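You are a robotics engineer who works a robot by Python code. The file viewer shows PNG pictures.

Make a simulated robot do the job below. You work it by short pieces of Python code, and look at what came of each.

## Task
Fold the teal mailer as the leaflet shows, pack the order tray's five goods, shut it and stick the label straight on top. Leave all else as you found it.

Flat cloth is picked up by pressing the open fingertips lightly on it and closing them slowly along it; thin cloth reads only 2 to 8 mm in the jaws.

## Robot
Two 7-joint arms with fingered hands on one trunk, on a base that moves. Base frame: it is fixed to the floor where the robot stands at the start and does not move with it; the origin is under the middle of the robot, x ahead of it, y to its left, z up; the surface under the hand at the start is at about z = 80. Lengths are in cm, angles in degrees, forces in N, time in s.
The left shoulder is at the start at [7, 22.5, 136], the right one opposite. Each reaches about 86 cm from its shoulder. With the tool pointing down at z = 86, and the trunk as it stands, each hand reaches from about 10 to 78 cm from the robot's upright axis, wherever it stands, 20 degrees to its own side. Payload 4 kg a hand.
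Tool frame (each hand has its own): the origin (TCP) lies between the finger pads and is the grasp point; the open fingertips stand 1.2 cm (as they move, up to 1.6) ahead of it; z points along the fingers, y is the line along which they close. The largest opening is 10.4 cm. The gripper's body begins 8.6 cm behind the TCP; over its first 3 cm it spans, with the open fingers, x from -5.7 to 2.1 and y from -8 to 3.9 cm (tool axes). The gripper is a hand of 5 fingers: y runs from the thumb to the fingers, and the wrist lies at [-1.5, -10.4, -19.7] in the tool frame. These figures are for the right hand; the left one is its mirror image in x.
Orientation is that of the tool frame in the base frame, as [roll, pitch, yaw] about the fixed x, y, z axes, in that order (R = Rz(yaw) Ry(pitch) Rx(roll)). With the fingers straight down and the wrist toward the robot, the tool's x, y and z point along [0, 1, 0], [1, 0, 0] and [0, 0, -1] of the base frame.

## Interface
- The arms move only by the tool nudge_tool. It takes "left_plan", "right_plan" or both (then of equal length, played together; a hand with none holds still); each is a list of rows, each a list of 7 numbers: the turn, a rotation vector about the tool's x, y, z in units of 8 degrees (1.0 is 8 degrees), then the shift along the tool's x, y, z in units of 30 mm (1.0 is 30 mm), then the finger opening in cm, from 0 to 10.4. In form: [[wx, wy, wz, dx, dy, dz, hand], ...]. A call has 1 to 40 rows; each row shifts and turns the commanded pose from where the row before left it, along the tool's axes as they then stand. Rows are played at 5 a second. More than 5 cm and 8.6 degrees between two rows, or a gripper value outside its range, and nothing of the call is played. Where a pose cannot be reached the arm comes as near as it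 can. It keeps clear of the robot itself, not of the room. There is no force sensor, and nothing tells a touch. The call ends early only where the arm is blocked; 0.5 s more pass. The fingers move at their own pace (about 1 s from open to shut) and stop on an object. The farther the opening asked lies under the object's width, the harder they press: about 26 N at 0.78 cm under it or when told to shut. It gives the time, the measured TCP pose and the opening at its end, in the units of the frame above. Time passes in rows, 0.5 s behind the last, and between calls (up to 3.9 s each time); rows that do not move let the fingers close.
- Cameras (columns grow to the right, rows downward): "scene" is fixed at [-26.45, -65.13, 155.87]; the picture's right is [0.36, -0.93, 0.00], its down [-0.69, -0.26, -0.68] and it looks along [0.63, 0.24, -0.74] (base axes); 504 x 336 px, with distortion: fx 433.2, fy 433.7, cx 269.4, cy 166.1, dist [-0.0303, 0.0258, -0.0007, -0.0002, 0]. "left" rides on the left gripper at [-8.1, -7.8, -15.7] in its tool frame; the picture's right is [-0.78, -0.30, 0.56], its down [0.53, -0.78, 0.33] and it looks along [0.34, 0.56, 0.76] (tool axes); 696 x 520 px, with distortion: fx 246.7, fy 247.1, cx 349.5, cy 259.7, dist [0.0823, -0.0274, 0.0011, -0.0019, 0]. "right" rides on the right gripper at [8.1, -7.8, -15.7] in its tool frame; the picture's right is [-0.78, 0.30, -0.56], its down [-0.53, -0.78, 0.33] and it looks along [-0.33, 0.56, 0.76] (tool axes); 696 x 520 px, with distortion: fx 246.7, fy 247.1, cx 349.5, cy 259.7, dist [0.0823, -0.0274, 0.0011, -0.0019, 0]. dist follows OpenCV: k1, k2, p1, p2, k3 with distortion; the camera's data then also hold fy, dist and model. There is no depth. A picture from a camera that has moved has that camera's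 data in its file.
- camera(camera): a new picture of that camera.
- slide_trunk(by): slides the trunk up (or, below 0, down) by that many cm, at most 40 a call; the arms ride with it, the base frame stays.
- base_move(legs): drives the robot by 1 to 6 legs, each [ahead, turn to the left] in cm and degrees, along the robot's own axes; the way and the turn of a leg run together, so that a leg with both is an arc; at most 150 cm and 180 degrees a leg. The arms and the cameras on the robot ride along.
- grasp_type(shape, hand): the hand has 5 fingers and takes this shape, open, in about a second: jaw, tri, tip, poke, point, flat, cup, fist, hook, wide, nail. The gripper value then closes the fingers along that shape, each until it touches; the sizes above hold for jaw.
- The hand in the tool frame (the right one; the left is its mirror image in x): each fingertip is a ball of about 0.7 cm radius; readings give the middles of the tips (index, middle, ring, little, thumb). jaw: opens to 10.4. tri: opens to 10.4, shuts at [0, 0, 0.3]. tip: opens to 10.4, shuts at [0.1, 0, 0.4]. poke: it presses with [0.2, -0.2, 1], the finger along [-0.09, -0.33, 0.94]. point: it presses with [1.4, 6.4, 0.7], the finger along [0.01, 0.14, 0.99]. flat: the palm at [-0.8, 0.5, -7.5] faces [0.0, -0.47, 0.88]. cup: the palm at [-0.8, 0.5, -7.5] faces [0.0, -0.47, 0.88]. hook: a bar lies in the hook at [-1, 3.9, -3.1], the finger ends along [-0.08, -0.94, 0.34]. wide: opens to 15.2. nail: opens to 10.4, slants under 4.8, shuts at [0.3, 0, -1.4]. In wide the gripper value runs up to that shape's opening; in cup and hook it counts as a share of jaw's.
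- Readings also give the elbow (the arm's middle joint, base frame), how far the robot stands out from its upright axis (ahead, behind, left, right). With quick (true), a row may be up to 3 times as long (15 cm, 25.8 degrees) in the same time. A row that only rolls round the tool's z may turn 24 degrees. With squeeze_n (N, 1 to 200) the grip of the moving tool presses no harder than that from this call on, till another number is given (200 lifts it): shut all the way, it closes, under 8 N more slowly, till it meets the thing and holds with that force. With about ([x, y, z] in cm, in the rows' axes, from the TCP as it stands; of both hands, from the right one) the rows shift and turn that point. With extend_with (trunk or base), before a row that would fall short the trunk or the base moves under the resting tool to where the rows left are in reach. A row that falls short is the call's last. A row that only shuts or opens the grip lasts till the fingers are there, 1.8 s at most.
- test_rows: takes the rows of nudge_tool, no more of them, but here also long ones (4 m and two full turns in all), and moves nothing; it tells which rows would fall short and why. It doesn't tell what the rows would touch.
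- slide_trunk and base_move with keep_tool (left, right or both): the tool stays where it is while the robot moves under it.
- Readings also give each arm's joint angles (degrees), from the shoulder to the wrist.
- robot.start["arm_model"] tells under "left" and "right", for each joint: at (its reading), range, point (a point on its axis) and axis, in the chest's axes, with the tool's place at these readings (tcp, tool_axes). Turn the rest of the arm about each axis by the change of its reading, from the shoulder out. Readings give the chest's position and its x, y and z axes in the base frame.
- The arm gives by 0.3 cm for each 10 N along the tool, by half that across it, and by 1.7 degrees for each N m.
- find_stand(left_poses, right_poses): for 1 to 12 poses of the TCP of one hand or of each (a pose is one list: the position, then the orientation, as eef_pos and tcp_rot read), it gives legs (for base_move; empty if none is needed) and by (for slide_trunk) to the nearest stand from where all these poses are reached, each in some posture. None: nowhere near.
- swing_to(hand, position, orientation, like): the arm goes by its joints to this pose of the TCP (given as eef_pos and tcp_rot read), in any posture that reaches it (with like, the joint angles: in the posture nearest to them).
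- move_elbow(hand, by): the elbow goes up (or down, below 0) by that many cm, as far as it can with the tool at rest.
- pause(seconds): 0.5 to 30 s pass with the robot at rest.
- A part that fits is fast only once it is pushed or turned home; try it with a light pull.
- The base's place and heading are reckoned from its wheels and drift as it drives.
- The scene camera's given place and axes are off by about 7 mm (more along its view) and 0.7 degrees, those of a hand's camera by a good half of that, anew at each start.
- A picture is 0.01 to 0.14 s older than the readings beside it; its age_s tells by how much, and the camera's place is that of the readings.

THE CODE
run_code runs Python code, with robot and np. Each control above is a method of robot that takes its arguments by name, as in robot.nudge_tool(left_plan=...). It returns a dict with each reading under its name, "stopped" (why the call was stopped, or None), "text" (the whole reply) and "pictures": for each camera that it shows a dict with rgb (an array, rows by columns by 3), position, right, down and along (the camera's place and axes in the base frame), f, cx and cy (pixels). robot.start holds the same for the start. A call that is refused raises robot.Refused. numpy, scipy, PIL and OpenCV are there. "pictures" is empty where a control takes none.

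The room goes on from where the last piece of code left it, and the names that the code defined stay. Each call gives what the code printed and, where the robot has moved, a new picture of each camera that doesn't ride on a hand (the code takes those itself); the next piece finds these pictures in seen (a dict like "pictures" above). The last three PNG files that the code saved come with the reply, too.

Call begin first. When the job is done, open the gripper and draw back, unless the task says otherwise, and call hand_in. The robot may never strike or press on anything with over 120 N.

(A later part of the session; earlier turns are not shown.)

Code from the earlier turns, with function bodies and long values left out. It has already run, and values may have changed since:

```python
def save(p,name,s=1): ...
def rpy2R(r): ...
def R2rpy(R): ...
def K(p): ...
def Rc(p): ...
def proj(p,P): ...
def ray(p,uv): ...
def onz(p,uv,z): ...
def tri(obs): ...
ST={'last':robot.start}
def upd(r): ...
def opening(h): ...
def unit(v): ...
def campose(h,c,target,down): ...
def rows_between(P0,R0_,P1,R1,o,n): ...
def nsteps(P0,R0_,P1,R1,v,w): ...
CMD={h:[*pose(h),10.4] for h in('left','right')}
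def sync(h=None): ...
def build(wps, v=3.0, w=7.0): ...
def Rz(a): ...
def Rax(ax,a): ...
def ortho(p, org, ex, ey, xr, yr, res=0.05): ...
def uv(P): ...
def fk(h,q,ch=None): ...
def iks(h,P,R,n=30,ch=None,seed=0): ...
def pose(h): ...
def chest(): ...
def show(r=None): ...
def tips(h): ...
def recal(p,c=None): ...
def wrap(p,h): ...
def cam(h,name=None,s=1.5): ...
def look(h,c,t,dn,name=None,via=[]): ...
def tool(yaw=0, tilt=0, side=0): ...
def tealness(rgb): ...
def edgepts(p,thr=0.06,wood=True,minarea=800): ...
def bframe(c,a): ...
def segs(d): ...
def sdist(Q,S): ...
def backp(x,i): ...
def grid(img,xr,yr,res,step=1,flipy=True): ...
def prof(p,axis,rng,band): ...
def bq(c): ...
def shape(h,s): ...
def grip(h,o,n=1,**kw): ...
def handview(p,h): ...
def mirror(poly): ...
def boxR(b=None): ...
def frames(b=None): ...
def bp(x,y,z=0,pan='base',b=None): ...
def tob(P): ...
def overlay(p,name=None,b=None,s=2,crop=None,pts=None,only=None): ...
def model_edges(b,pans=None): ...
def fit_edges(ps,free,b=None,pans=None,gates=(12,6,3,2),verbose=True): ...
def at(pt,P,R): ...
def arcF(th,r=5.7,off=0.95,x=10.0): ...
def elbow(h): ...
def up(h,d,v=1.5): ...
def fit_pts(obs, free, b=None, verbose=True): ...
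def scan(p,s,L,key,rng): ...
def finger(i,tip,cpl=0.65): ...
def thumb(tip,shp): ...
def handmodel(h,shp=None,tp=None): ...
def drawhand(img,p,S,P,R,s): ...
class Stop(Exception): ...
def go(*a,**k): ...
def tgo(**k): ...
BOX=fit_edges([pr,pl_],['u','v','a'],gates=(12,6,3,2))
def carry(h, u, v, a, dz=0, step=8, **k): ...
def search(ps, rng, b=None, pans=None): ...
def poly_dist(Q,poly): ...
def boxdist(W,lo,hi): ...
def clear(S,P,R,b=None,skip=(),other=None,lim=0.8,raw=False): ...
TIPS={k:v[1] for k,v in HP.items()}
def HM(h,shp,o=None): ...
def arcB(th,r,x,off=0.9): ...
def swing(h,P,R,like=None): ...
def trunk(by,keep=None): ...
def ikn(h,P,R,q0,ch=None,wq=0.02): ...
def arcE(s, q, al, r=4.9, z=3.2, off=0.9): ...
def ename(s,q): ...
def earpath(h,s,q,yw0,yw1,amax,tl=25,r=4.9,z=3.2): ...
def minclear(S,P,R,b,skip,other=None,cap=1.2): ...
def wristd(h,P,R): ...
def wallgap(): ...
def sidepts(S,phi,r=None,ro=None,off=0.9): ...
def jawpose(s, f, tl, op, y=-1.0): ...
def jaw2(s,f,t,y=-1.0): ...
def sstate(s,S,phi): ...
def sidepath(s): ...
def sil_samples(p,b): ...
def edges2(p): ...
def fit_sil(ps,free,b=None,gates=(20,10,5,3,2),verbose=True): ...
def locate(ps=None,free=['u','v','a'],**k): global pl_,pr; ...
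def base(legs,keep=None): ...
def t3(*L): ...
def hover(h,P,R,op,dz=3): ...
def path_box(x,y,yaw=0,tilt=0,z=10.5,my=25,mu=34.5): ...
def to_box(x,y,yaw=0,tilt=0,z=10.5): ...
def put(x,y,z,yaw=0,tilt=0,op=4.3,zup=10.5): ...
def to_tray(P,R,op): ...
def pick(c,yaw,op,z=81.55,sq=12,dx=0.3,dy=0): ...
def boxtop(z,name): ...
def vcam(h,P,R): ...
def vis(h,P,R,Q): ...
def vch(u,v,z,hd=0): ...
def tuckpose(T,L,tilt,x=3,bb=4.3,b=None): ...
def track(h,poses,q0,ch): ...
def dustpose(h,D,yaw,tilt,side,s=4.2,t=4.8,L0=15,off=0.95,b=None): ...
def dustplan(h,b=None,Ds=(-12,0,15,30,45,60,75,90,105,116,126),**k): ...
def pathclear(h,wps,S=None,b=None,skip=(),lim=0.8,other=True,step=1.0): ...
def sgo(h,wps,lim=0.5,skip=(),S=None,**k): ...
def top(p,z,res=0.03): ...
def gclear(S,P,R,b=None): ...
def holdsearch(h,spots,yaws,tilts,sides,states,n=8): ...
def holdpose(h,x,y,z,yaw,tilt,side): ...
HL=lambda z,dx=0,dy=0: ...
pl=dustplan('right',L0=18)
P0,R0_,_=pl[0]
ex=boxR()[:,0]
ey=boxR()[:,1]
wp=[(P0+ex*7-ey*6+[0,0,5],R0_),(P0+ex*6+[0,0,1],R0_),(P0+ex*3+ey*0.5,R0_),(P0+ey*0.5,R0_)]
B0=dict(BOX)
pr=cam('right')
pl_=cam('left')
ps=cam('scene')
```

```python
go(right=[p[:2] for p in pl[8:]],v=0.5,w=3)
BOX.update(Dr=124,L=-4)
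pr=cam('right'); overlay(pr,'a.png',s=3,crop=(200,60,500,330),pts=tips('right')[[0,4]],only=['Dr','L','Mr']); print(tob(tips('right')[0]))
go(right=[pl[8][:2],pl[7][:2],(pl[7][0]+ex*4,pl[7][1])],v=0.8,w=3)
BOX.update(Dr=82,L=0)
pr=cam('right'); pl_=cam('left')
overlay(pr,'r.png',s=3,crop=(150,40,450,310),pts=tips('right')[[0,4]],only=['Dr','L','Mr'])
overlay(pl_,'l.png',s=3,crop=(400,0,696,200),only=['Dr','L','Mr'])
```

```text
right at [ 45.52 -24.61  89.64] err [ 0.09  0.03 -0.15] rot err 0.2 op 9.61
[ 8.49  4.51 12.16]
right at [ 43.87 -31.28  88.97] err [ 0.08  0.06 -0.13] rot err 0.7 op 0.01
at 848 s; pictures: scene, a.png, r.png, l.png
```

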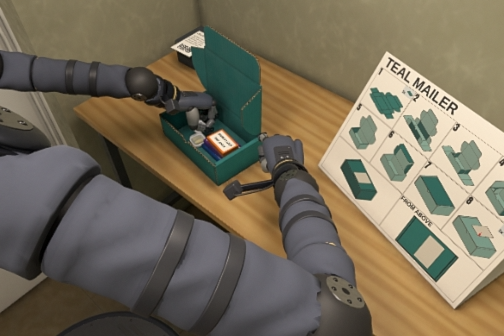

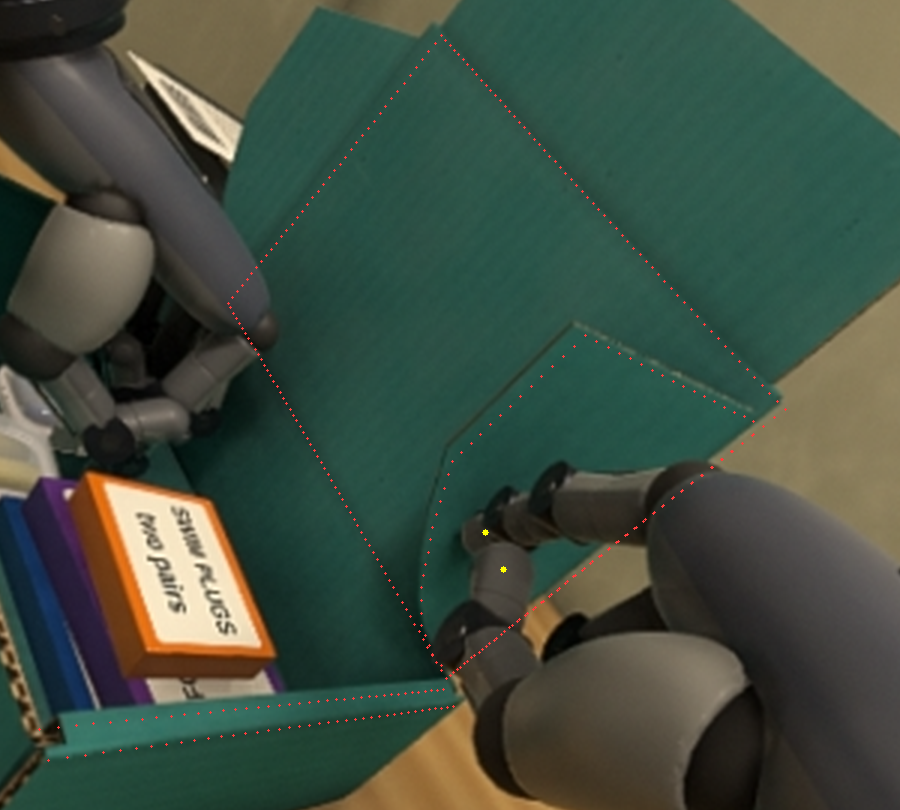

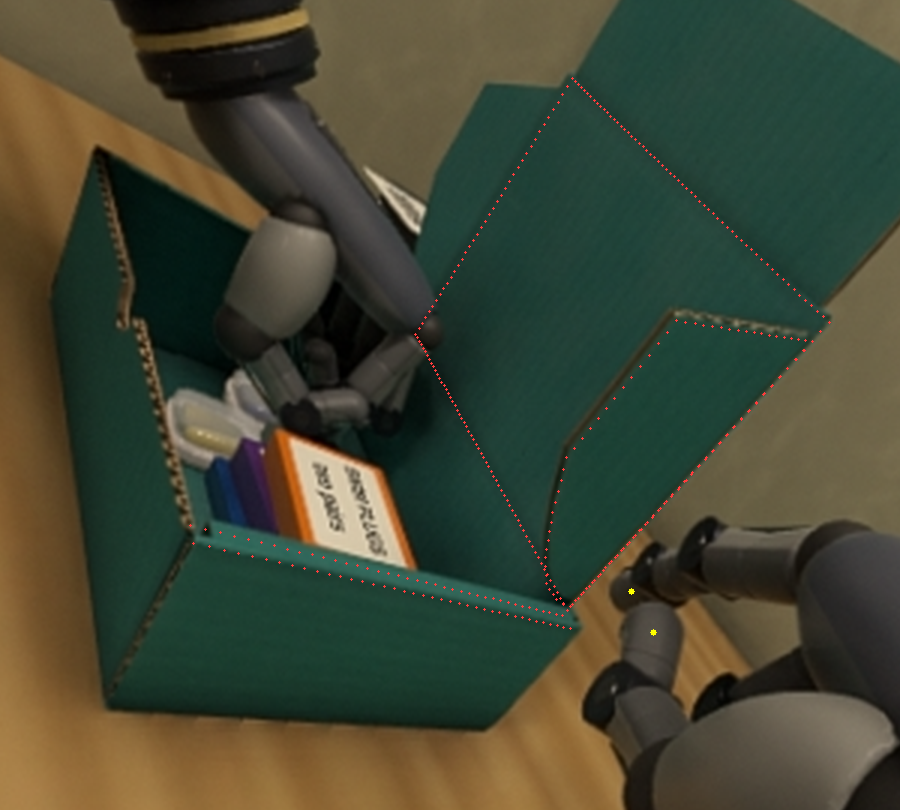

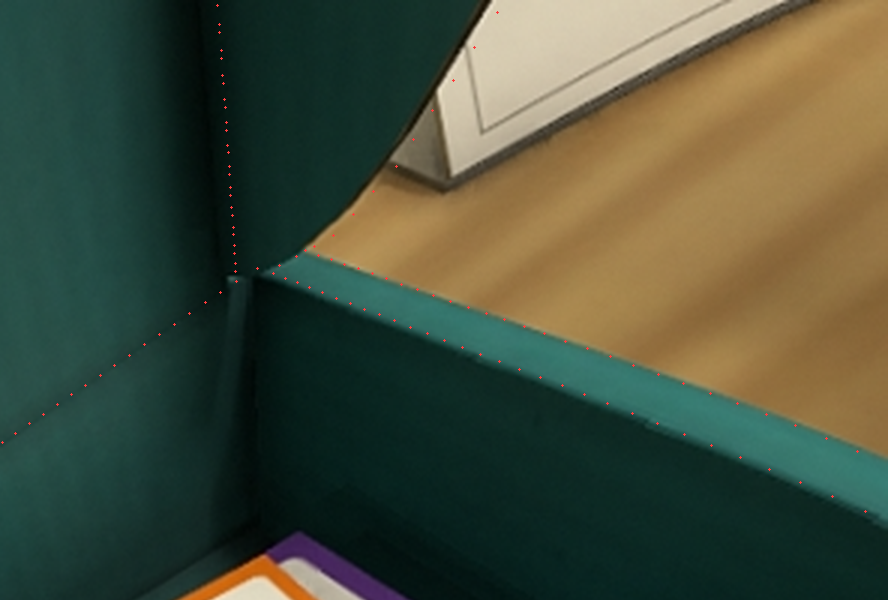

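```python
BOX.update(Dr=84)
holdsearch('right',[(-3.4,1.6),(-3.4,2.4),(-3.0,3.0),(-4,3.6),(-7.5,-3.5),(-7.3,-4.2)],(-15,0,15,30,50),(-5,5,15),(-25,-15,-5),[dict(L=14,Dl=30),dict(Dl=126)])
for bb in (BOX,dict(BOX,a=15,u=46,v=-18),dict(BOX,a=25,u=46,v=-20)):
  SL=HM('left','point'); pll=dustplan('left',b=bb,L0=15)
  o=track('left',[p[:2] for p in pll],[54,30,-68,70,107,-81,-90],chest())
  print(bb['a'])
  for (P,R,b),a in list(zip(pll,o))[::3]: print(round(b['Dl']),P.round(1),clear(SL,P,R,b,skip=[('Dl',[0])],lim=4),'| e %.1f m %.0f'%(a[1],a[3]),a[2].round(0),'wrist',(P+R@[1.5,-10.4,-19.7]).round(0))
```

```text
[0.47, 0.47, 0.48, -3.4, 1.6, 15.0, -5.0, -5.0]
[0.44, 0.47, 0.44, -3.0, 3.0, 15.0, 5.0, -15.0]
[0.42, 0.42, 0.45, -3.4, 2.4, 30.0, 5.0, -5.0]
[0.41, 0.57, 0.41, -3.0, 3.0, 30.0, 5.0, -15.0]
[0.41, 0.55, 0.41, -3.4, 1.6, 0.0, -5.0, -5.0]
[0.39, 1.0, 0.39, -3.4, 1.6, 15.0, 5.0, -15.0]
[0.39, 0.57, 0.39, -3.4, 1.6, 0.0, 5.0, -15.0]
[0.39, 0.46, 0.39, -3.4, 2.4, 15.0, 5.0, -15.0]
-8.896805452290714
-12 [57.5  7.2 88.7] L:itip3.1 Dl:idx-0.0 printer:ring2.2 wall:wrist5.2 | e 5.0 m 5 [ 26.  16. 117.] wrist [ 61.  25. 101.]
30 [52.9  8.  88.5] L:itip3.0 Dl:idx0.6 wall:wrist4.1 | e 1.2 m 5 [ 25.  17. 116.] wrist [ 53.  26. 101.]
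75 [50.   6.2 88.8] L:itip3.1 Dl:idx0.3 | e 3.2 m 1 [ 25.  16. 115.] wrist [ 46.  24. 102.]
116 [49.3  3.  89.6] L:itip3.1 Dl:idx0.3 | e 6.6 m 1 [ 25.  15. 115.] wrist [ 41.  19. 103.]
15
-12 [49.3  3.3 88.7] L:itip3.1 Dl:idx-0.0 | e 0.0 m 41 [ 16.  26. 111.] wrist [ 45.  21. 101.]
30 [44.7  2.2 88.5] L:itip3.0 Dl:idx0.6 | e 0.0 m 46 [ 10.  30. 111.] wrist [ 37.  19. 101.]
75 [42.8 -0.6 88.8] L:itip3.1 Dl:idx0.3 | e 0.0 m 47 [  7.  31. 110.] wrist [ 32.  14. 102.]
116 [43.5 -3.8 89.6] L:itip3.1 Dl:idx0.3 | e 0.0 m 41 [  3.  24. 103.] wrist [ 29.   8. 103.]
25
-12 [45.5  1.5 88.7] L:itip3.1 Dl:idx-0.0 | e 0.0 m 45 [ 11.  30. 111.] wrist [ 38.  18. 101.]
30 [41.2 -0.3 88.5] L:itip3.0 Dl:idx0.6 | e 0.0 m 48 [  9.  33. 114.] wrist [ 31.  15. 101.]
75 [39.8 -3.5 88.8] L:itip3.1 Dl:idx0.3 | e 0.0 m 37 [  0.  25. 103.] wrist [ 26.   9. 102.]
116 [41.  -6.5 89.6] L:itip3.1 Dl:idx0.3 | e 0.0 m 34 [-2. 16. 99.] wrist [ 25.   2. 103.]
at 848 s; pictures: none, as the robot has not moved
```

```python
sgo('right',[(CMD['right'][0]+boxR()@[5,-4,4],None),((30,-40,98),tool(35,22))],v=2.5)
go(left=HL(3),v=0.8); sync('left')
sgo('left',[HL(10),HL(13,-6,-4)],v=2)
shape('left','jaw'); sync('left'); grip('left',3.5)
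A=locate()
P=bp(-10.95,-2.5,5.0); R=tool(A-93,6)
sgo('left',[(P+[0,0,9],tool(A-50,8),3.5),(P+[0,0,6],R),(P+[0,0,3],R)],v=2.5)
sgo('left',(P,R),lim=0.1,v=1)
grip('left',0.2,2,squeeze_n=14)
A=locate()
carry('left',45.5,-18,15)
A=locate(); overlay(pr,'r.png',s=1.2); overlay(pl_,'l.png',s=1.2)
```

```text
right at [ 29.96 -40.04  98.05] err [-0.04 -0.04  0.05] rot err 0.2 op 0.01
left at [48.01 -7.68 83.41] err [-0.07  0.02 -0.09] rot err 0.4 op 0.01
left at [45.19 -1.08 93.56] err [0.13 0.08 0.06] rot err 0.1 op 0.01
{'u': 46.05, 'v': -10.86, 'a': -8.29} n 1418 of 2300 med 0.49
left at [45.12 -0.04 88.08] err [-0.04 -0.38 -0.04] rot err 0.5 op 3.43
left at [45.14  0.05 84.98] err [-0.01 -0.28 -0.14] rot err 0.5 op 3.43
{'u': 46.63, 'v': -10.82, 'a': -5.33} n 814 of 1400 med 0.42
left at [40.03 -8.41 84.98] err [-0.21 -0.36 -0.14] rot err 0.5 op 0.32
{'u': 45.53, 'v': -17.77, 'a': 17.05} n 766 of 1377 med 0.33
at 867 s; pictures: scene, r.png, l.png
```

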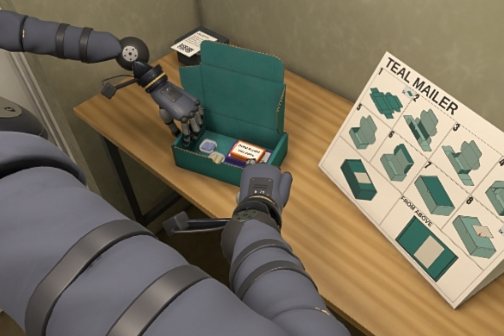

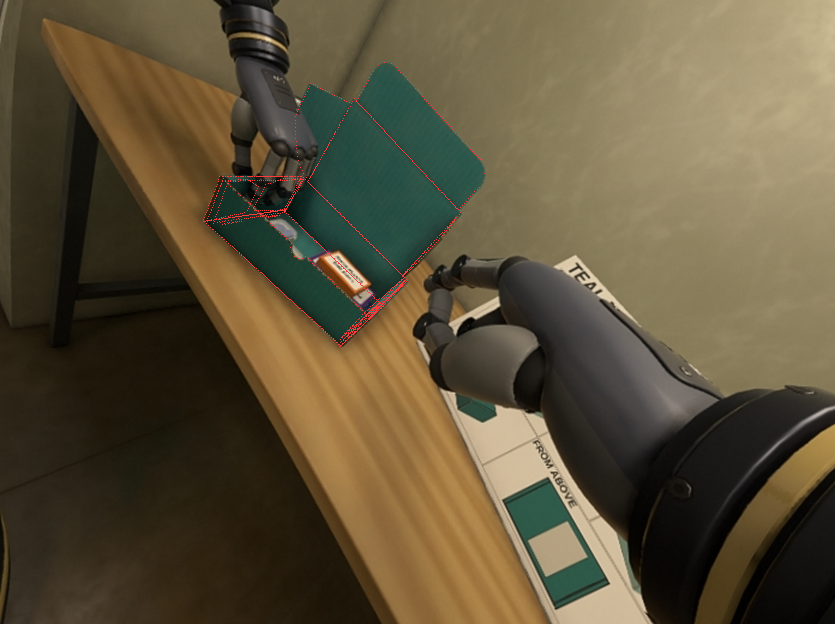

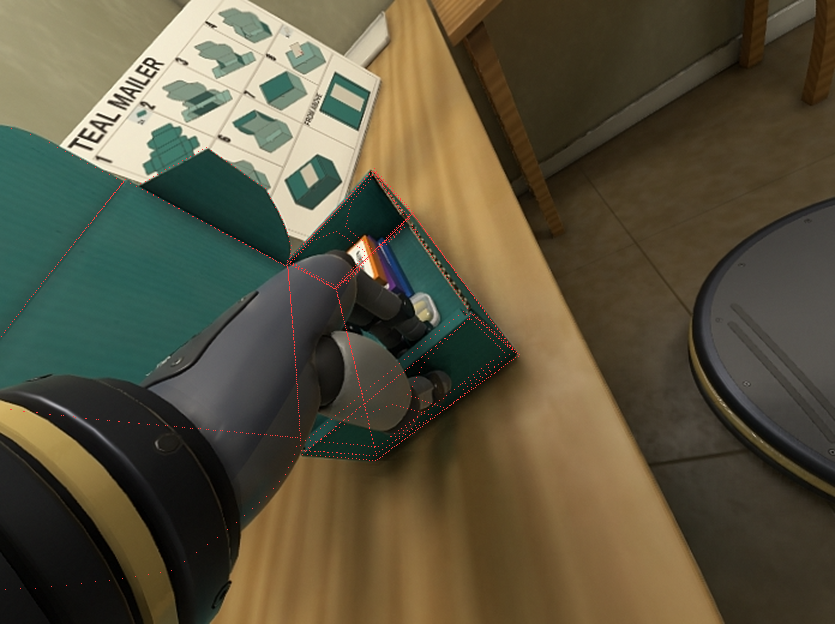

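```python
grip('left',3.5,2,squeeze_n=200); up('left',6)
A=locate()
sgo('left',[(bp(-17,-5,13),tool(A-75,20))],v=2.5)
shape('left','point'); shape('right','poke'); sync()
A=locate()
pll=dustplan('left',L0=15); SL=HM('left','point'); SR=HM('right','poke')
for cand in [(-3.4,1.6,15,5,-15),(-3.4,2.4,30,5,-5),(-3,3,30,5,-15),(-3.4,2.2,45,5,-5),(-3.4,2.2,45,10,-12),(-3.4,2.2,30,3,-8)]:
    H=holdpose('right',cand[0],cand[1],0.7,*cand[2:])
    dh=min(clear(SL,P,R,b,other=(SR,*H),raw=True)['hand'][0] for P,R,b in pll)
    print(cand,'hands %.1f goods %.1f'%(dh,gclear(SR,*H)),clear(SR,*H,dict(BOX,L=14,Dl=30),skip=[('base',[0]),('table',[0])],lim=1.2),'|',clear(SR,*H,dict(BOX,Dl=126),skip=[('base',[0]),('table',[0])],lim=1.2))
```

```text
{'u': 45.47, 'v': -17.83, 'a': 17.4} n 995 of 1670 med 0.32
left at [35.58 -3.26 93.12] err [-0.04 -0.16 -0.  ] rot err 0.4 op 3.55
{'u': 45.4, 'v': -17.72, 'a': 17.15} n 1039 of 1586 med 0.50
(-3.4, 1.6, 15, 5, -15) hands 2.6 goods 0.2 base:idx1.0 table:idx1.2 | base:idx1.0 Dl:palm1.1 table:idx1.2
(-3.4, 2.4, 30, 5, -5) hands 2.6 goods 0.4 base:idx1.0 B:lit1.0 L:lit0.5 | base:idx1.0 B:lit1.0 L:lit1.1
(-3, 3, 30, 5, -15) hands 2.5 goods 0.3 base:idx1.0 B:lit0.9 L:lit0.6 table:idx1.2 | base:idx1.0 B:lit0.9 L:lit0.9 Dl:palm0.9 table:idx1.2
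(-3.4, 2.2, 45, 5, -5) hands 2.9 goods -0.5 base:idx1.0 B:lit0.7 L:lit0.0 | base:idx1.0 B:lit0.7 L:lit0.7
(-3.4, 2.2, 45, 10, -12) hands 3.3 goods -0.5 base:idx1.0 | base:idx1.0
(-3.4, 2.2, 30, 3, -8) hands 2.5 goods 0.4 base:idx1.0 L:lit0.6 table:idx1.2 | base:idx1.0 Dl:palm1.0 table:idx1.2
at 875 s; pictures: scene
```

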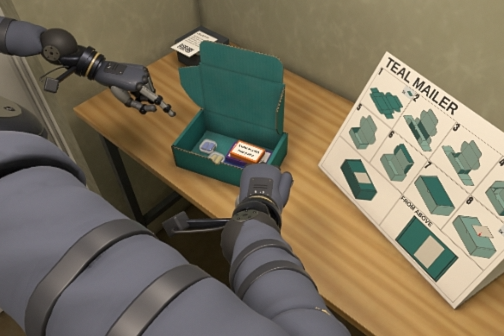

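```python
HR=lambda z,dx=0,dy=0: holdpose('right',-3.4+dx,2.4+dy,z,28,5,-7)
sgo('right',[HR(15,6,-6),HR(12,0,-1),HR(9),HR(4)],v=2)
upd(robot.pause(seconds=0.5)); sync('right')
A=locate(); overlay(pr,'r.png',s=1.3,pts=np.array([bp(-3.4,2.4,0.1)]))
print(pathclear('right',HR(0.85),skip=[('base',[0]),('table',[0])]),gclear(handmodel('right'),*HR(0.7)))
go(right=HR(2),v=0.7); go(right=HR(-0.05),v=0.4)
def dustplan(h,b=None,Ds=(-12,0,15,30,45,60,75,90,105,116,126),dy=30,**k):
    return [dustpose(h,D,78-dy*np.clip(D/125,0,1),26,12-14*np.clip(D/125,0,1),b=b,**k) for D in Ds]
pll=dustplan('left',L0=15,dy=24); P0,R0_,_=pll[0]; ex=boxR()[:,0]; ey=boxR()[:,1]
wp=[(P0-ex*7-ey*6+[0,0,3],R0_),(P0-ex*6+[0,0,1],R0_),(P0-ex*3+ey*0.5,R0_),(P0+ey*0.5,R0_)]
print(pathclear('left',wp,lim=1))
go(left=wp+[p[:2] for p in pll[1:]],test=True); show()
```

```text
Traceback (most recent call last):
  File "code143", line 3, in <module>
    sgo('right',[HR(15,6,-6),HR(12,0,-1),HR(9),HR(4)],v=2)
    ~~~^^^^^^^^^^^^^^^^^^^^^^^^^^^^^^^^^^^^^^^^^^^^^^^^^^^
  File "code131", line 20, in sgo
    return tgo(**{h:wps},**k)
  File "code38", line 15, in tgo
    if not ok: raise Stop(s.getvalue())
               ^^^^^^^^^^^^^^^^^^^^^^^^
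Stop: TEST right hand would fall short: row 5, 6, 7, 8, 11 (row 5: joint 3, 5 at its end (1 is at the shoulder); short by 2.7 cm and 3.0 degrees; another posture of the arm reaches the last pose; with extend_with the robot looks for a place from which the rows are in reach)
at 875 s; pictures: scene
```

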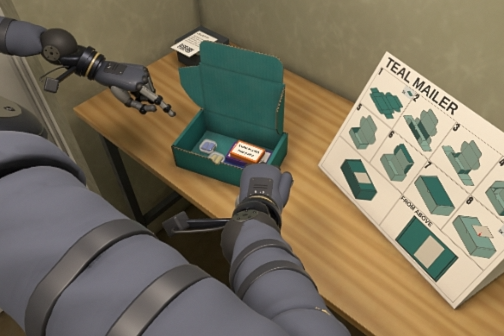

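```python
show()
for m,q,e in iks('right',*HR(0.5),n=24)[:10]: print(round(m),q.round(0),e.round(0))
Pf=np.array([24,-38,100.]); Rf=tool(35,15); print(wristd('right',Pf,Rf))
for m,q,e in iks('right',Pf,Rf,n=24)[:10]: print(round(m),q.round(0),e.round(0))
```

```text
t 874.7 stopped: None chest [ -8.91 -15.15 131.76]
  left [35.59 -3.24 93.1 ] [159.9  -0.3  32.1] op 0.0 point q [ 35.  56. -69. 112.  65. -21. -14.] el [  8.56  34.44 116.07]
  right [ 30.05 -39.91  98.06] [158.1   0.3 124.9] op 0.01 poke q [ 50.  90. -98. 132. 140.  17. -76.] el [  0.74 -70.33 130.8 ]
42 [  60.   21. -105.   78.   21.  -31.   54.] [ 26. -47. 116.]
33 [  66.   19. -114.   78.   18.  -29.   65.] [ 28. -46. 118.]
28 [ 19.   5. -33.  78.  18. -49. -16.] [ 11. -39. 101.]
26 [ 17.   3. -30.  78.  17. -50. -20.] [ 10. -38. 101.]
23 [ 16.   0. -27.  78.  16. -51. -23.] [ 10. -36. 101.]
8 [  37.   19.  -68.   78. -156.   40. -164.] [ 19. -46. 107.]
2 [  19.    6.  -35.   78. -162.   49.  165.] [ 11. -39. 101.]
23.123763190959462
at 875 s; pictures: none, as the robot has not moved
```

```python
Pf=np.array([24,-42,94.]); Rf=tool(40,25); print(wristd('right',Pf,Rf))
sol=iks('right',Pf,Rf,n=24)
for m,q,e in sol[:8]: print(round(m),q.round(0),e.round(0))
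print(ikn('right',Pf,Rf,[10,40,-60,120,20,-30,30]))
```

```text
32.285072348241165
17 [-38.  97. -29. 127. -93. -31. 149.] [  3. -70. 133.]
17 [ 31.  93. -95. 127.  83.  24. -30.] [ -0. -70. 132.]
17 [ 27.  93. -90. 127.  83.  25. -30.] [ -0. -70. 132.]
17 [  60.   94. -122.  127.  -99.  -22.  151.] [ -1. -70. 131.]
17 [  38.   93. -101.  127.  -98.  -24.  151.] [ -0. -70. 131.]
13 [-18. -10.  47. 127.  69. -93. -72.] [-10. -33. 100.]
4 [166.  86. 128. 127.  85.  27. -30.] [  1. -70. 132.]
3 [-63.  66.  15. 127. -25.   6.  68.] [-11. -68. 124.]
(array([-65.  ,  68.08,  14.74, 126.71,   3.88,   5.17,  40.06]), 0.011512824691610654, array([-10.2 , -68.49, 125.01]))
at 875 s; pictures: none, as the robot has not moved
```

```python
swing('right',np.array([29,-41,98.]),tool(35,20),like=[50,80,-98,132,-30,-20,100])
sgo('right',[HR(15,6,-6),HR(12,0,-1),HR(9),HR(4)],v=2)
upd(robot.pause(seconds=0.5)); sync('right')
A=locate(); overlay(pr,'r.png',s=1.3,pts=np.array([bp(-3.4,2.4,0.1)]))
print(pathclear('right',HR(0.85),skip=[('base',[0]),('table',[0])]),gclear(handmodel('right'),*HR(0.7))); show()
```

```text
swung right [ 0.04 -0.13  0.13] [  71.   93. -118.  132.  -34.  -14.   98.] [ -0.46 -70.37 131.27]
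right at [ 46.5  -13.87  84.24] err [ 0.2   0.26 -0.29] rot err 0.2 op 0.01
{'u': 45.6, 'v': -17.68, 'a': 17.3} n 1275 of 1951 med 0.63
{} 0.4395821685655339
t 885.2 stopped: None chest [ -8.96 -15.06 132.24]
  left [35.57 -3.23 93.1 ] [159.9  -0.3  32.1] op 0.0 point q [ 36.  56. -70. 112.  65. -20. -14.] el [  8.91  34.29 116.6 ]
  right [ 46.49 -13.87  84.26] [174.9   7.  135.1] op 0.01 poke q [  71.   20. -117.   83.   20.  -31.   68.] el [ 28.82 -45.85 121.32]
at 885 s; pictures: scene, r.png
```

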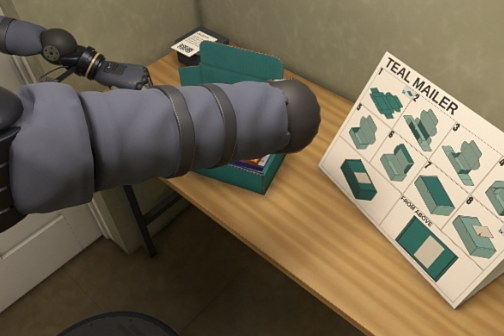

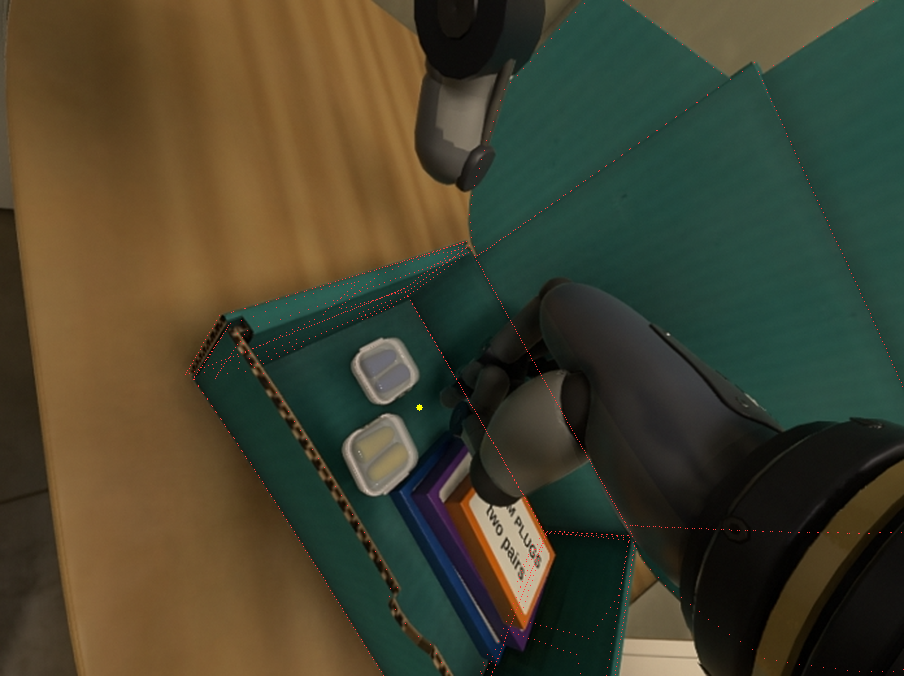

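```python
def dustplan(h,b=None,Ds=(-12,0,15,30,45,60,75,90,105,116,126),dy=30,**k):
    return [dustpose(h,D,78-dy*np.clip(D/125,0,1),26,12-14*np.clip(D/125,0,1),b=b,**k) for D in Ds]
pll=dustplan('left',L0=15,dy=24); P0,R0_,_=pll[0]; ex=boxR()[:,0]; ey=boxR()[:,1]
sgo('left',[(P0-ex*8-ey*7+[0,0,3],R0_),(P0-ex*6+[0,0,1],R0_)],v=2)
go(right=HR(2),v=0.7); go(right=HR(-0.05),v=0.4)
wp=[(P0-ex*3+ey*0.5,R0_),(P0+ey*0.5,R0_)]
print(pathclear('left',wp,lim=1))
if go(left=wp+[p[:2] for p in pll[1:]],test=True):
    go(left=wp,v=1.5)
    go(left=[p[:2] for p in pll[1:5]],v=0.6,w=3)
B0=dict(BOX); BOX.update(Dl=40,L=10)
pr=cam('right'); pl_=cam('left'); overlay(pr,'r.png',s=1.3,only=['Dl','L','Ml','F']); overlay(pl_,'l.png',s=1.3,only=['Dl','L','Ml','F']); show(); print(tob(tips('left')[0]))
```

```text
left at [46.11  9.31 89.9 ] err [-0.14 -0.13  0.19] rot err 0.2 op 0.0
right at [ 46.53 -14.19  82.74] err [ 0.04 -0.1   0.21] rot err 0.4 op 0.01
right at [ 46.52 -14.    81.29] err [0.03 0.09 0.81] rot err 0.6 op 0.01
{}
TEST every row is in reach
left at [48.46  3.75 88.61] err [-0.05 -0.11 -0.1 ] rot err 0.2 op 0.0
left at [42.9   1.9  88.43] err [ 0.08  0.13 -0.03] rot err 0.7 op 9.62
t 895.6 stopped: None chest [ -9.09 -15.12 131.64]
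  left [42.9   1.9  88.43] [153.7   7.4  38.4] op 9.62 point q [ 30.  50. -59.  88. 121. -22. -68.] el [  8.76  31.92 112.53]
  right [ 46.5  -14.03  81.38] [174.4   7.  135.2] op 0.01 poke q [  67.   19. -116.   78.   16.  -28.   68.] el [ 28.16 -45.28 118.52]
[-13.99   4.33  11.15]
at 896 s; pictures: scene, r.png, l.png
```

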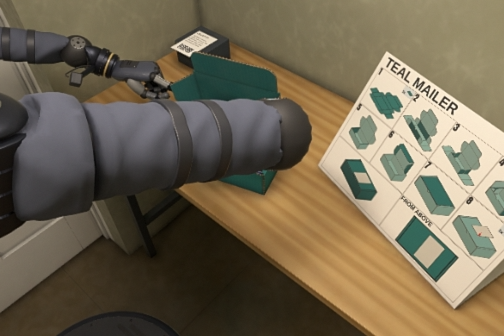

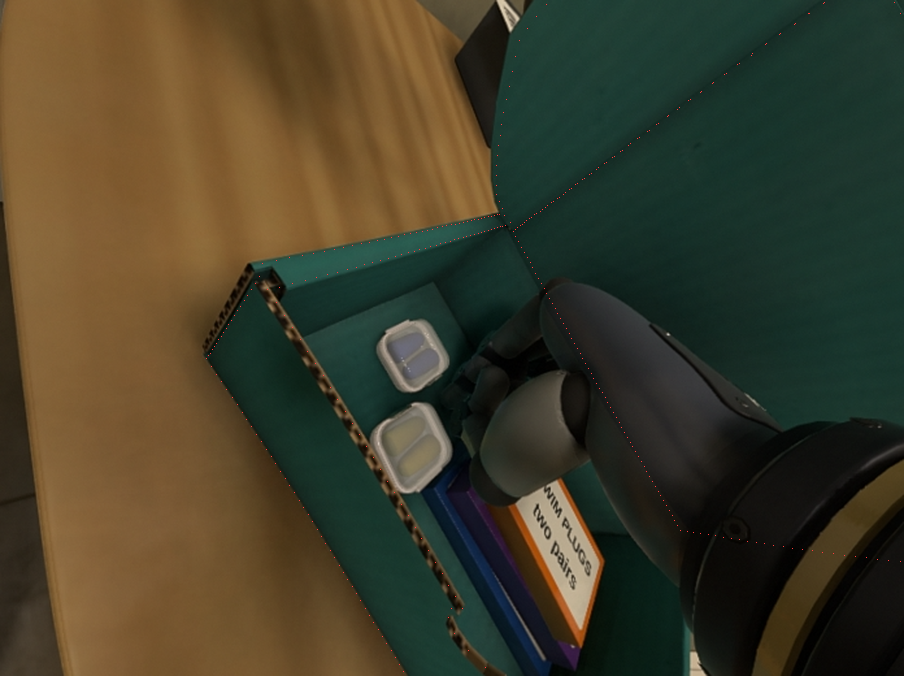

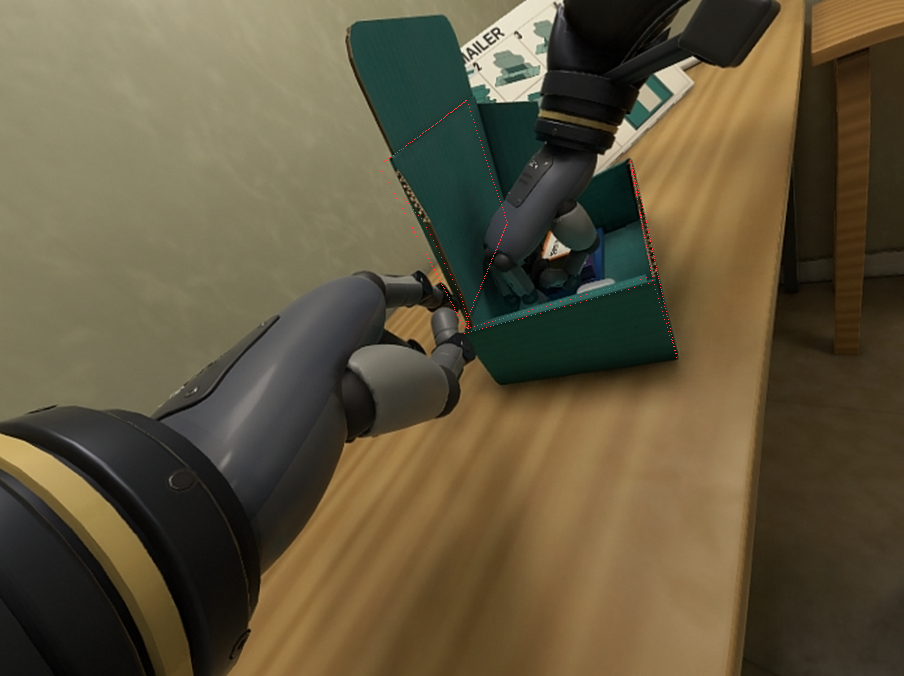

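```python
go(left=[p[:2] for p in pll[5:]],v=0.6,w=3)
BOX.update(Dl=124,L=-4)
pl_=cam('left'); overlay(pl_,'a.png',s=3,crop=(200,30,500,300),pts=tips('left')[[0,4]],only=['Dl','L','Ml']); print(tob(tips('left')[0]))
go(left=[pll[8][:2],pll[7][:2],(pll[7][0]-ex*4,pll[7][1])],v=0.8,w=3)
BOX.update(Dl=84,L=0)
pr=cam('right'); pl_=cam('left')
overlay(pl_,'l.png',s=3,crop=(250,30,550,300),pts=tips('left')[[0,4]],only=['Dl','L','Ml'])
overlay(pr,'r.png',s=3,crop=(200,0,500,250),only=['Dl','L','Ml'])
```

```text
left at [43.14 -3.78 89.49] err [-0.3   0.07 -0.21] rot err 0.3 op 9.62
[-8.66  3.98 12.1 ]
left at [40.85  2.3  88.98] err [-0.03 -0.14 -0.12] rot err 0.4 op 0.0
at 902 s; pictures: scene, a.png, l.png, r.png
```

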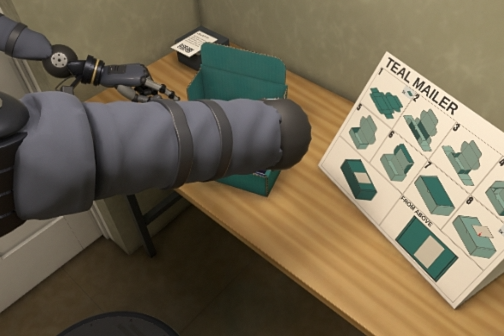

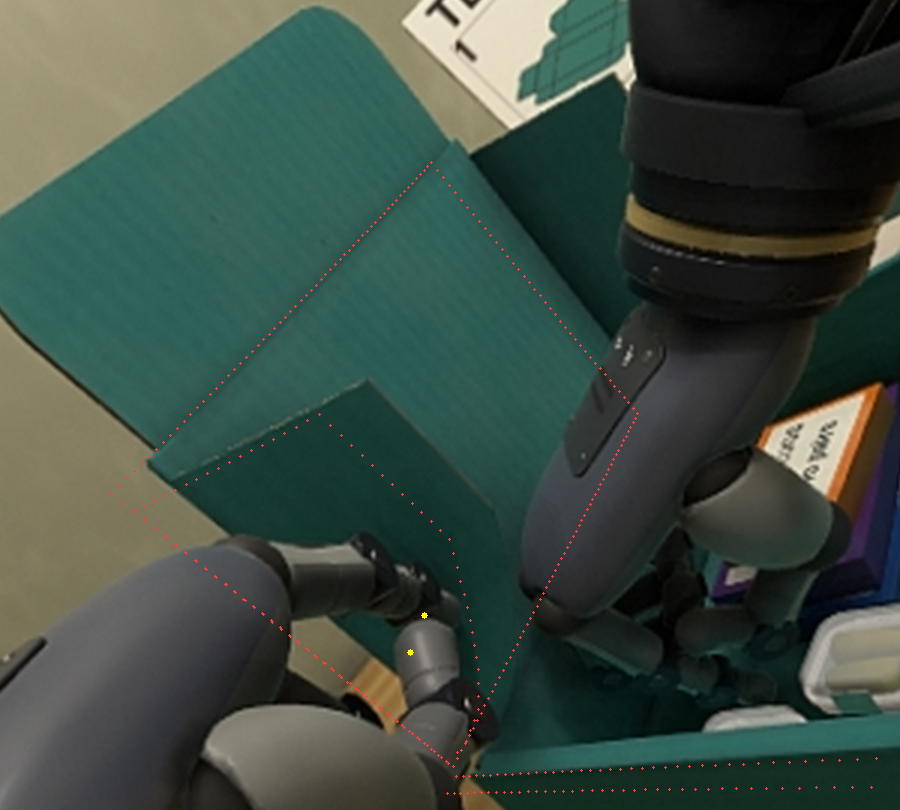

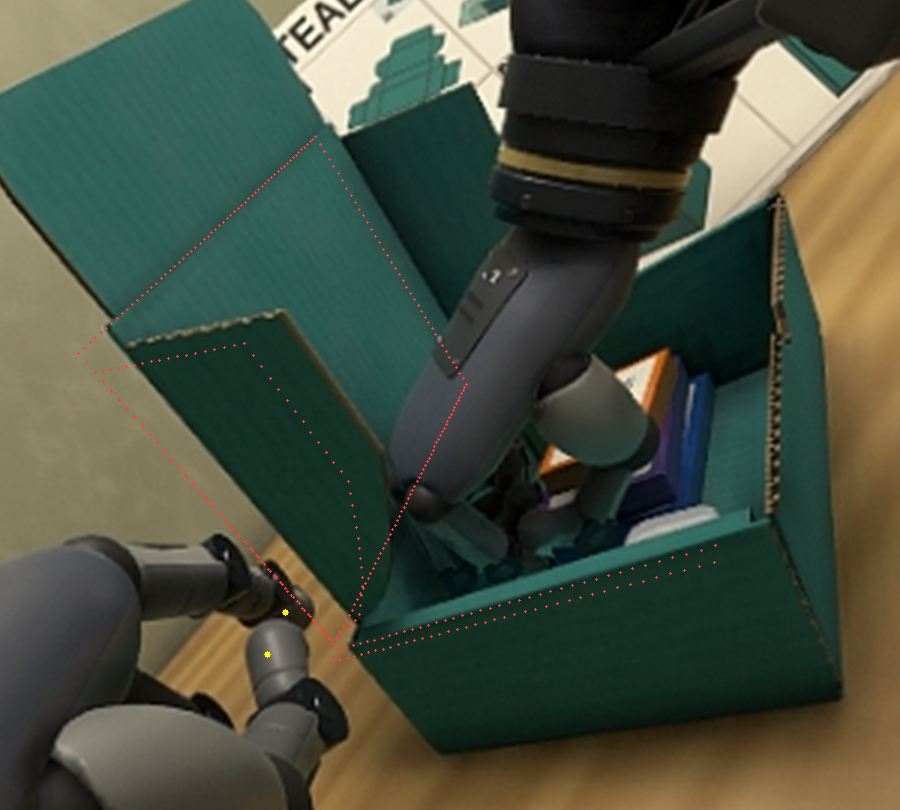

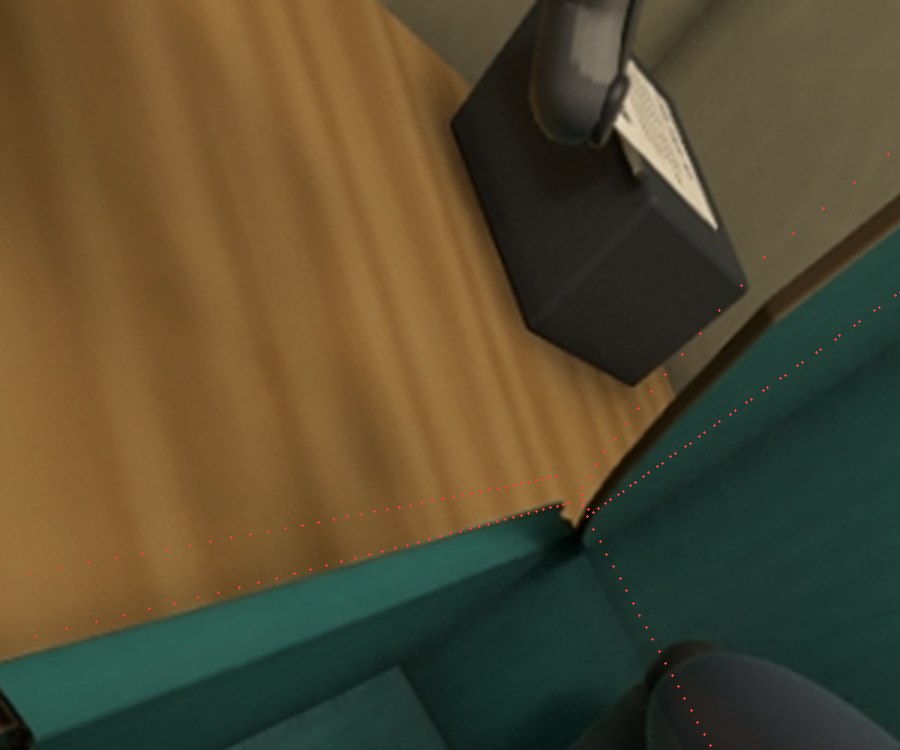

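```python
A=locate(); show()
sgo('left',[(CMD['left'][0]+boxR()@[-5,-5,4],None)],v=2)
go(right=(CMD['right'][0]+[0,0,2],None),v=0.7); sync('right')
A=locate()
sgo('right',[HR(10),HR(13,3,-4),HR(16,14,-12)],v=2,lim=0.2)
A=locate(free=['u','v','a','B'])
overlay(pr,'r.png',s=2,crop=(50,0,450,400),only=['Dl','Dr','L','Ml','Mr','T']); overlay(pl_,'l.png',s=2,crop=(296,0,696,400),only=['Dl','Dr','L','Ml','Mr','T'])
```

```text
{'u': 45.29, 'v': -18.6, 'a': 17.96} n 1112 of 1906 med 0.63
t 901.7 stopped: None chest [ -8.96 -15.13 131.6 ]
  left [40.85  2.3  88.98] [153.9   2.2  46.8] op 0.0 point q [  55.   58. -100.  100.  105.   10.  -38.] el [ 12.1   34.85 120.41]
  right [ 46.72 -14.06  81.21] [174.6   7.  135. ] op 0.01 poke q [  67.   18. -116.   78.   16.  -28.   68.] el [ 27.7  -45.35 118.43]
left at [34.44  5.46 92.88] err [-0.14 -0.19 -0.22] rot err 0.2 op 0.0
right at [ 46.46 -14.35  82.66] err [-0.03 -0.25  0.18] rot err 0.3 op 0.01
{'u': 45.34, 'v': -18.51, 'a': 18.08} n 1055 of 1807 med 0.48
right at [ 39.35 -31.77  96.53] err [0.22 0.18 0.  ] rot err 0.1 op 0.01
{'u': 45.38, 'v': -18.6, 'a': 18.39, 'B': 88.62} n 1210 of 1606 med 0.34
at 908 s; pictures: scene, r.png, l.png
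```

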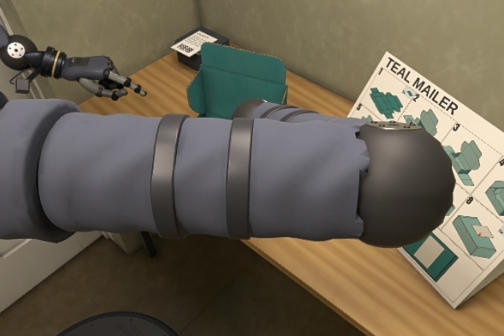

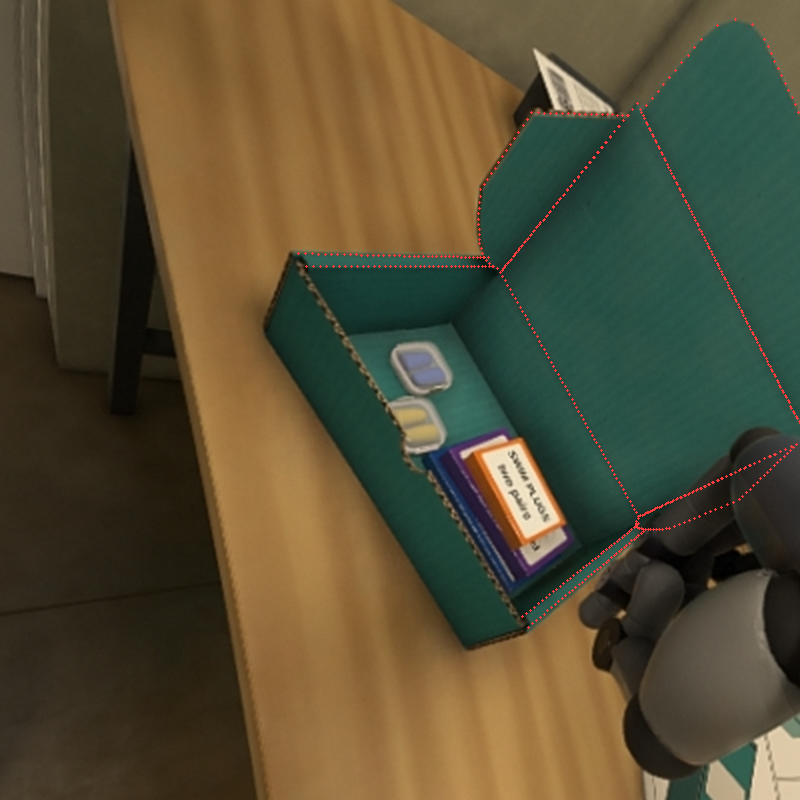

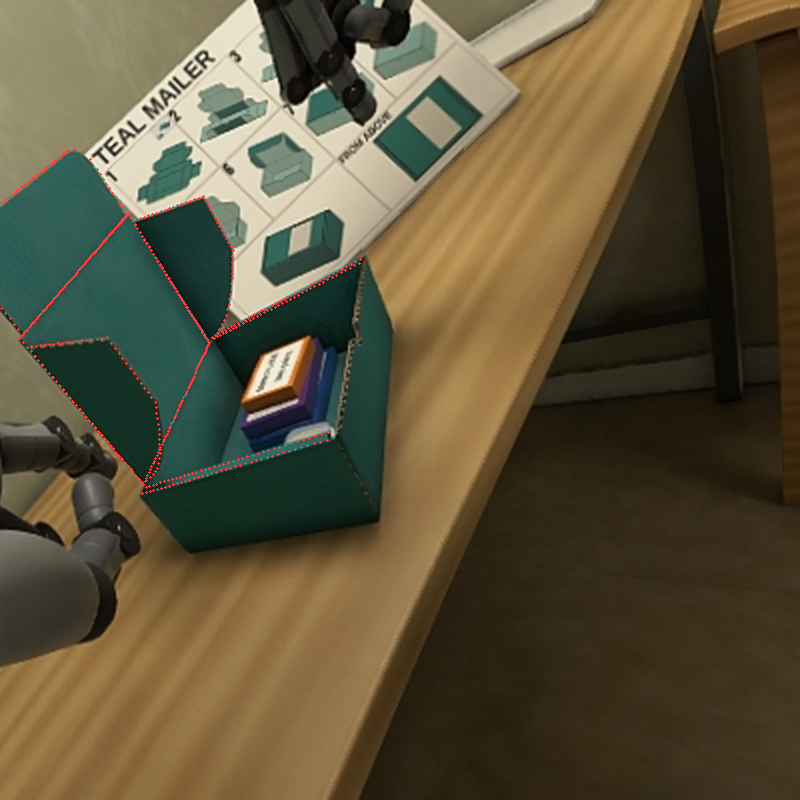

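```python
A=BOX['a']
ST_=handmodel('right','tri',np.array([[0.6,0.9,0.3],[-1.1,0.9,0.3],*TIPS[('tri',None)][2:4],[0,-0.9,0.3]])); print(TIPS[('tri',None)])
def tuckpose(T,L,tilt,x=5,bb=4.3,b=None):
    b=dict(b or BOX,T=T,L=L); R=tool(b['a'],tilt); return at([0,0,0.3],bp(x,27.15+bb,0,'T',b),R)+(b,)
tp=[tuckpose(T,6*min(1,T/40),-2+T*0.8) for T in np.linspace(0,95,8)]
SL=HM('left','poke'); res=[]
for x,y in [(-3.4,2.2),(-3.4,1.5),(-7.6,-3.6)]:
  for yaw in (-30,-45,-60,-75):
    for tilt in (5,15,25):
      for side in (-10,0,10,20):
        H=holdpose('left',x,y,0.7,yaw,tilt,side); g=gclear(SL,*H)
        if g<0.2: continue
        m=minclear(SL,*H,dict(BOX,L=10,T=95),[('base',[0,10]),('table',[0,10])],cap=2)
        if m<0.2: continue
        dh=min(clear(ST_,P,R,b,other=(SL,*H),raw=True)['hand'][0] for P,R,b in tp[3::2])
        res.append((round(min(g*2,m*2,dh/2),2),round(g,1),round(m,1),round(dh,1),x,y,yaw,tilt,side))
res.sort(reverse=True)
for r in res[:8]: print([float(a) for a in r])
o=track('right',[p[:2] for p in tp],[50,30,-80,90,10,-70,60],chest())
for (P,R,b),a in zip(tp,o): print(round(b['T']),P.round(1),clear(ST_,P,R,b,skip=[('T',[0,1,4])],lim=1.5),'| e %.1f m %.0f'%(a[1],a[3]),a[0].round(0),a[2].round(0))
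```

```text
[[ 0.82  3.13  0.39]
 [-0.91  3.13  0.41]
 [-2.5  -0.82 -5.49]
 [-3.63 -0.81 -6.26]
 [ 0.01 -3.15  0.23]]
[0.13, 0.5, 0.5, 0.3, -3.4, 2.2, -30.0, 5.0, 0.0]
[-0.17, 0.4, 0.9, -0.3, -3.4, 1.5, -30.0, 5.0, 0.0]
0 [ 54.1 -21.  105. ] T:thumb0.4 | e 0.0 m 41 [ 65.  27. -65.  89.  45. -74.  39.] [ 27. -50. 120.]
14 [ 52.5 -21.5 104.8] T:thumb0.2 | e 0.0 m 43 [ 59.  33. -64. 101.  34. -68.  46.] [ 24. -53. 117.]
27 [ 50.9 -22.  104.4] T:thumb0.1 | e 0.0 m 34 [ 50.  38. -63. 110.  18. -61.  54.] [ 21. -56. 115.]
41 [ 49.6 -22.5 103.6] T:thumb-0.1 | e 0.0 m 29 [ 40.  41. -61. 115.  -0. -54.  61.] [ 17. -57. 112.]
54 [ 49.  -22.7 102.8] T:thumb-0.2 | e 0.0 m 29 [ 30.  40. -57. 115. -22. -45.  71.] [ 13. -57. 109.]
68 [ 48.5 -22.8 101.8] T:thumb-0.3 | e 0.0 m 33 [ 19.  38. -52. 111. -49. -37.  87.] [  9. -56. 106.]
81 [ 48.3 -22.9 100.8] T:thumb-0.3 | e 0.0 m 41 [ 19.  37. -57. 103. -80. -40. 115.] [  9. -56. 106.]
95 [ 48.3 -22.9  99.7] T:thumb-0.4 | e 0.0 m 38 [  21.   35.  -64.   92. -100.  -52.  134.] [ 10. -54. 106.]
at 908 s; pictures: none, as the robot has not moved
```

```python
res=[]
def trimodel(h,o): 
    g=o/2+0.7; return handmodel(h,'tri',np.array([[0.75,g,0.35],[-0.95,g,0.35],*TIPS[('tri',None)][2:4],[0,-g,0.25]]))
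tp=[tuckpose(T,6*min(1,T/40),-2+T*0.8,x=3) for T in np.linspace(0,95,8)]
for shp in ('jaw','tri'):
  SL=HM('left','jaw',3.2) if shp=='jaw' else trimodel('left',3.2)
  for y in (-4.6,-3.8,-3):
    for yaw in (-95,-85):
      for tilt in (5,15):
        for side in (0,10,20):
          R=tool(A+yaw,tilt,side); H=(bp(-10.95,y,5),R)
          o=clear(SL,*H,dict(BOX,L=8,T=95),raw=True); m=min(o[k][0] for k in ('Dl','L','T','B')); mf=o['F'][0]; mw=min(o[k][0] for k in ('Sl','Ml','Il'))
          dh=min(clear(ST_,P,R_,b,other=(SL,*H),raw=True)['hand'][0] for P,R_,b in tp[5::2])
          res.append((round(min(m/1.5,mf*1.5,mw*2,dh/2.5),2),round(m,1),round(mf,1),round(mw,1),round(dh,1),shp,y,yaw,tilt,side))
res.sort(reverse=True)
for r in res[:12]: print([a if isinstance(a,str) else float(a) for a in r])
```

```text
[1.14, 1.7, 1.0, 0.6, 6.8, 'jaw', -3.8, -85.0, 5.0, 20.0]
[1.12, 1.7, 0.9, 1.0, 6.8, 'tri', -3.8, -85.0, 5.0, 20.0]
[1.07, 1.6, 0.9, 0.9, 7.2, 'tri', -3.8, -85.0, 15.0, 20.0]
[0.95, 1.4, 0.9, 0.6, 7.2, 'jaw', -3.8, -85.0, 15.0, 20.0]
[0.79, 1.2, 0.5, 0.9, 7.5, 'tri', -4.6, -85.0, 15.0, 10.0]
[0.75, 1.7, 0.5, 0.7, 7.5, 'jaw', -3.8, -95.0, 15.0, 20.0]
[0.7, 1.0, 1.1, 0.8, 7.4, 'jaw', -3.0, -95.0, 5.0, 20.0]
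[0.7, 1.0, 1.0, 1.0, 7.4, 'tri', -3.0, -95.0, 5.0, 20.0]
[0.67, 1.0, 0.6, 0.4, 7.5, 'jaw', -4.6, -85.0, 15.0, 10.0]
[0.61, 0.9, 1.7, 0.6, 7.4, 'jaw', -3.0, -85.0, 5.0, 20.0]
[0.61, 0.9, 1.6, 1.0, 7.4, 'tri', -3.0, -85.0, 5.0, 20.0]
[0.61, 0.9, 1.2, 0.7, 8.1, 'jaw', -3.0, -95.0, 15.0, 20.0]
at 908 s; pictures: none, as the robot has not moved
```

```python
shape('left','tri'); shape('right','tri'); sync(); grip('left',3.4); grip('right',3.0)
A=locate()
P=bp(-10.95,-3.8,5.0); R=tool(A-88,10,20)
sgo('left',[(P+boxR()@[-2,-3,7],R),(P+boxR()@[0,-1.5,4],R)],v=2)
upd(robot.pause(seconds=0.5)); sync('left')
sgo('left',(P,R),lim=0.2,v=0.8)
grip('left',0.0,2,squeeze_n=26); up('left',-0.55,v=0.3)
A=locate()
tp=[tuckpose(T,6*min(1,T/40),-2+T*0.8,x=3) for T in np.linspace(0,95,8)]
P0,R0_,_=tp[0]
wp=[(P0+boxR()@[6,-12,4],tool(A+10,10)),(P0+boxR()@[1,-3,6],R0_),(P0+[0,0,4.5],R0_)]
print(pathclear('right',wp,lim=1.5)); print(go(right=wp+[p[:2] for p in tp],test=True)); show()
```

```text
{'u': 45.37, 'v': -18.61, 'a': 18.35} n 1188 of 1676 med 0.30
left at [37.08 -9.82 89.19] err [0.19 0.07 0.07] rot err 0.2 op 3.22
left at [38.25 -9.47 85.19] err [-0.06 -0.05  0.07] rot err 0.2 op 3.22
{'u': 45.53, 'v': -18.69, 'a': 18.45} n 1204 of 1868 med 0.28
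{}
TEST every row is in reach
True
t 921.0 stopped: None chest [ -9.03 -15.05 131.1 ]
  left [38.25 -9.46 84.98] [170.  -20.3  20.6] op 0.45 tri q [  81.   28. -136.  102.  154.   26.  -91.] el [ 25.94  22.49 125.34]
  right [ 39.03 -31.89  96.56] [175.2   6.9 136.2] op 2.71 tri q [  95.   58. -128.  120.   30.  -29.   52.] el [ 18.33 -64.05 131.46]
at 921 s; pictures: scene
```

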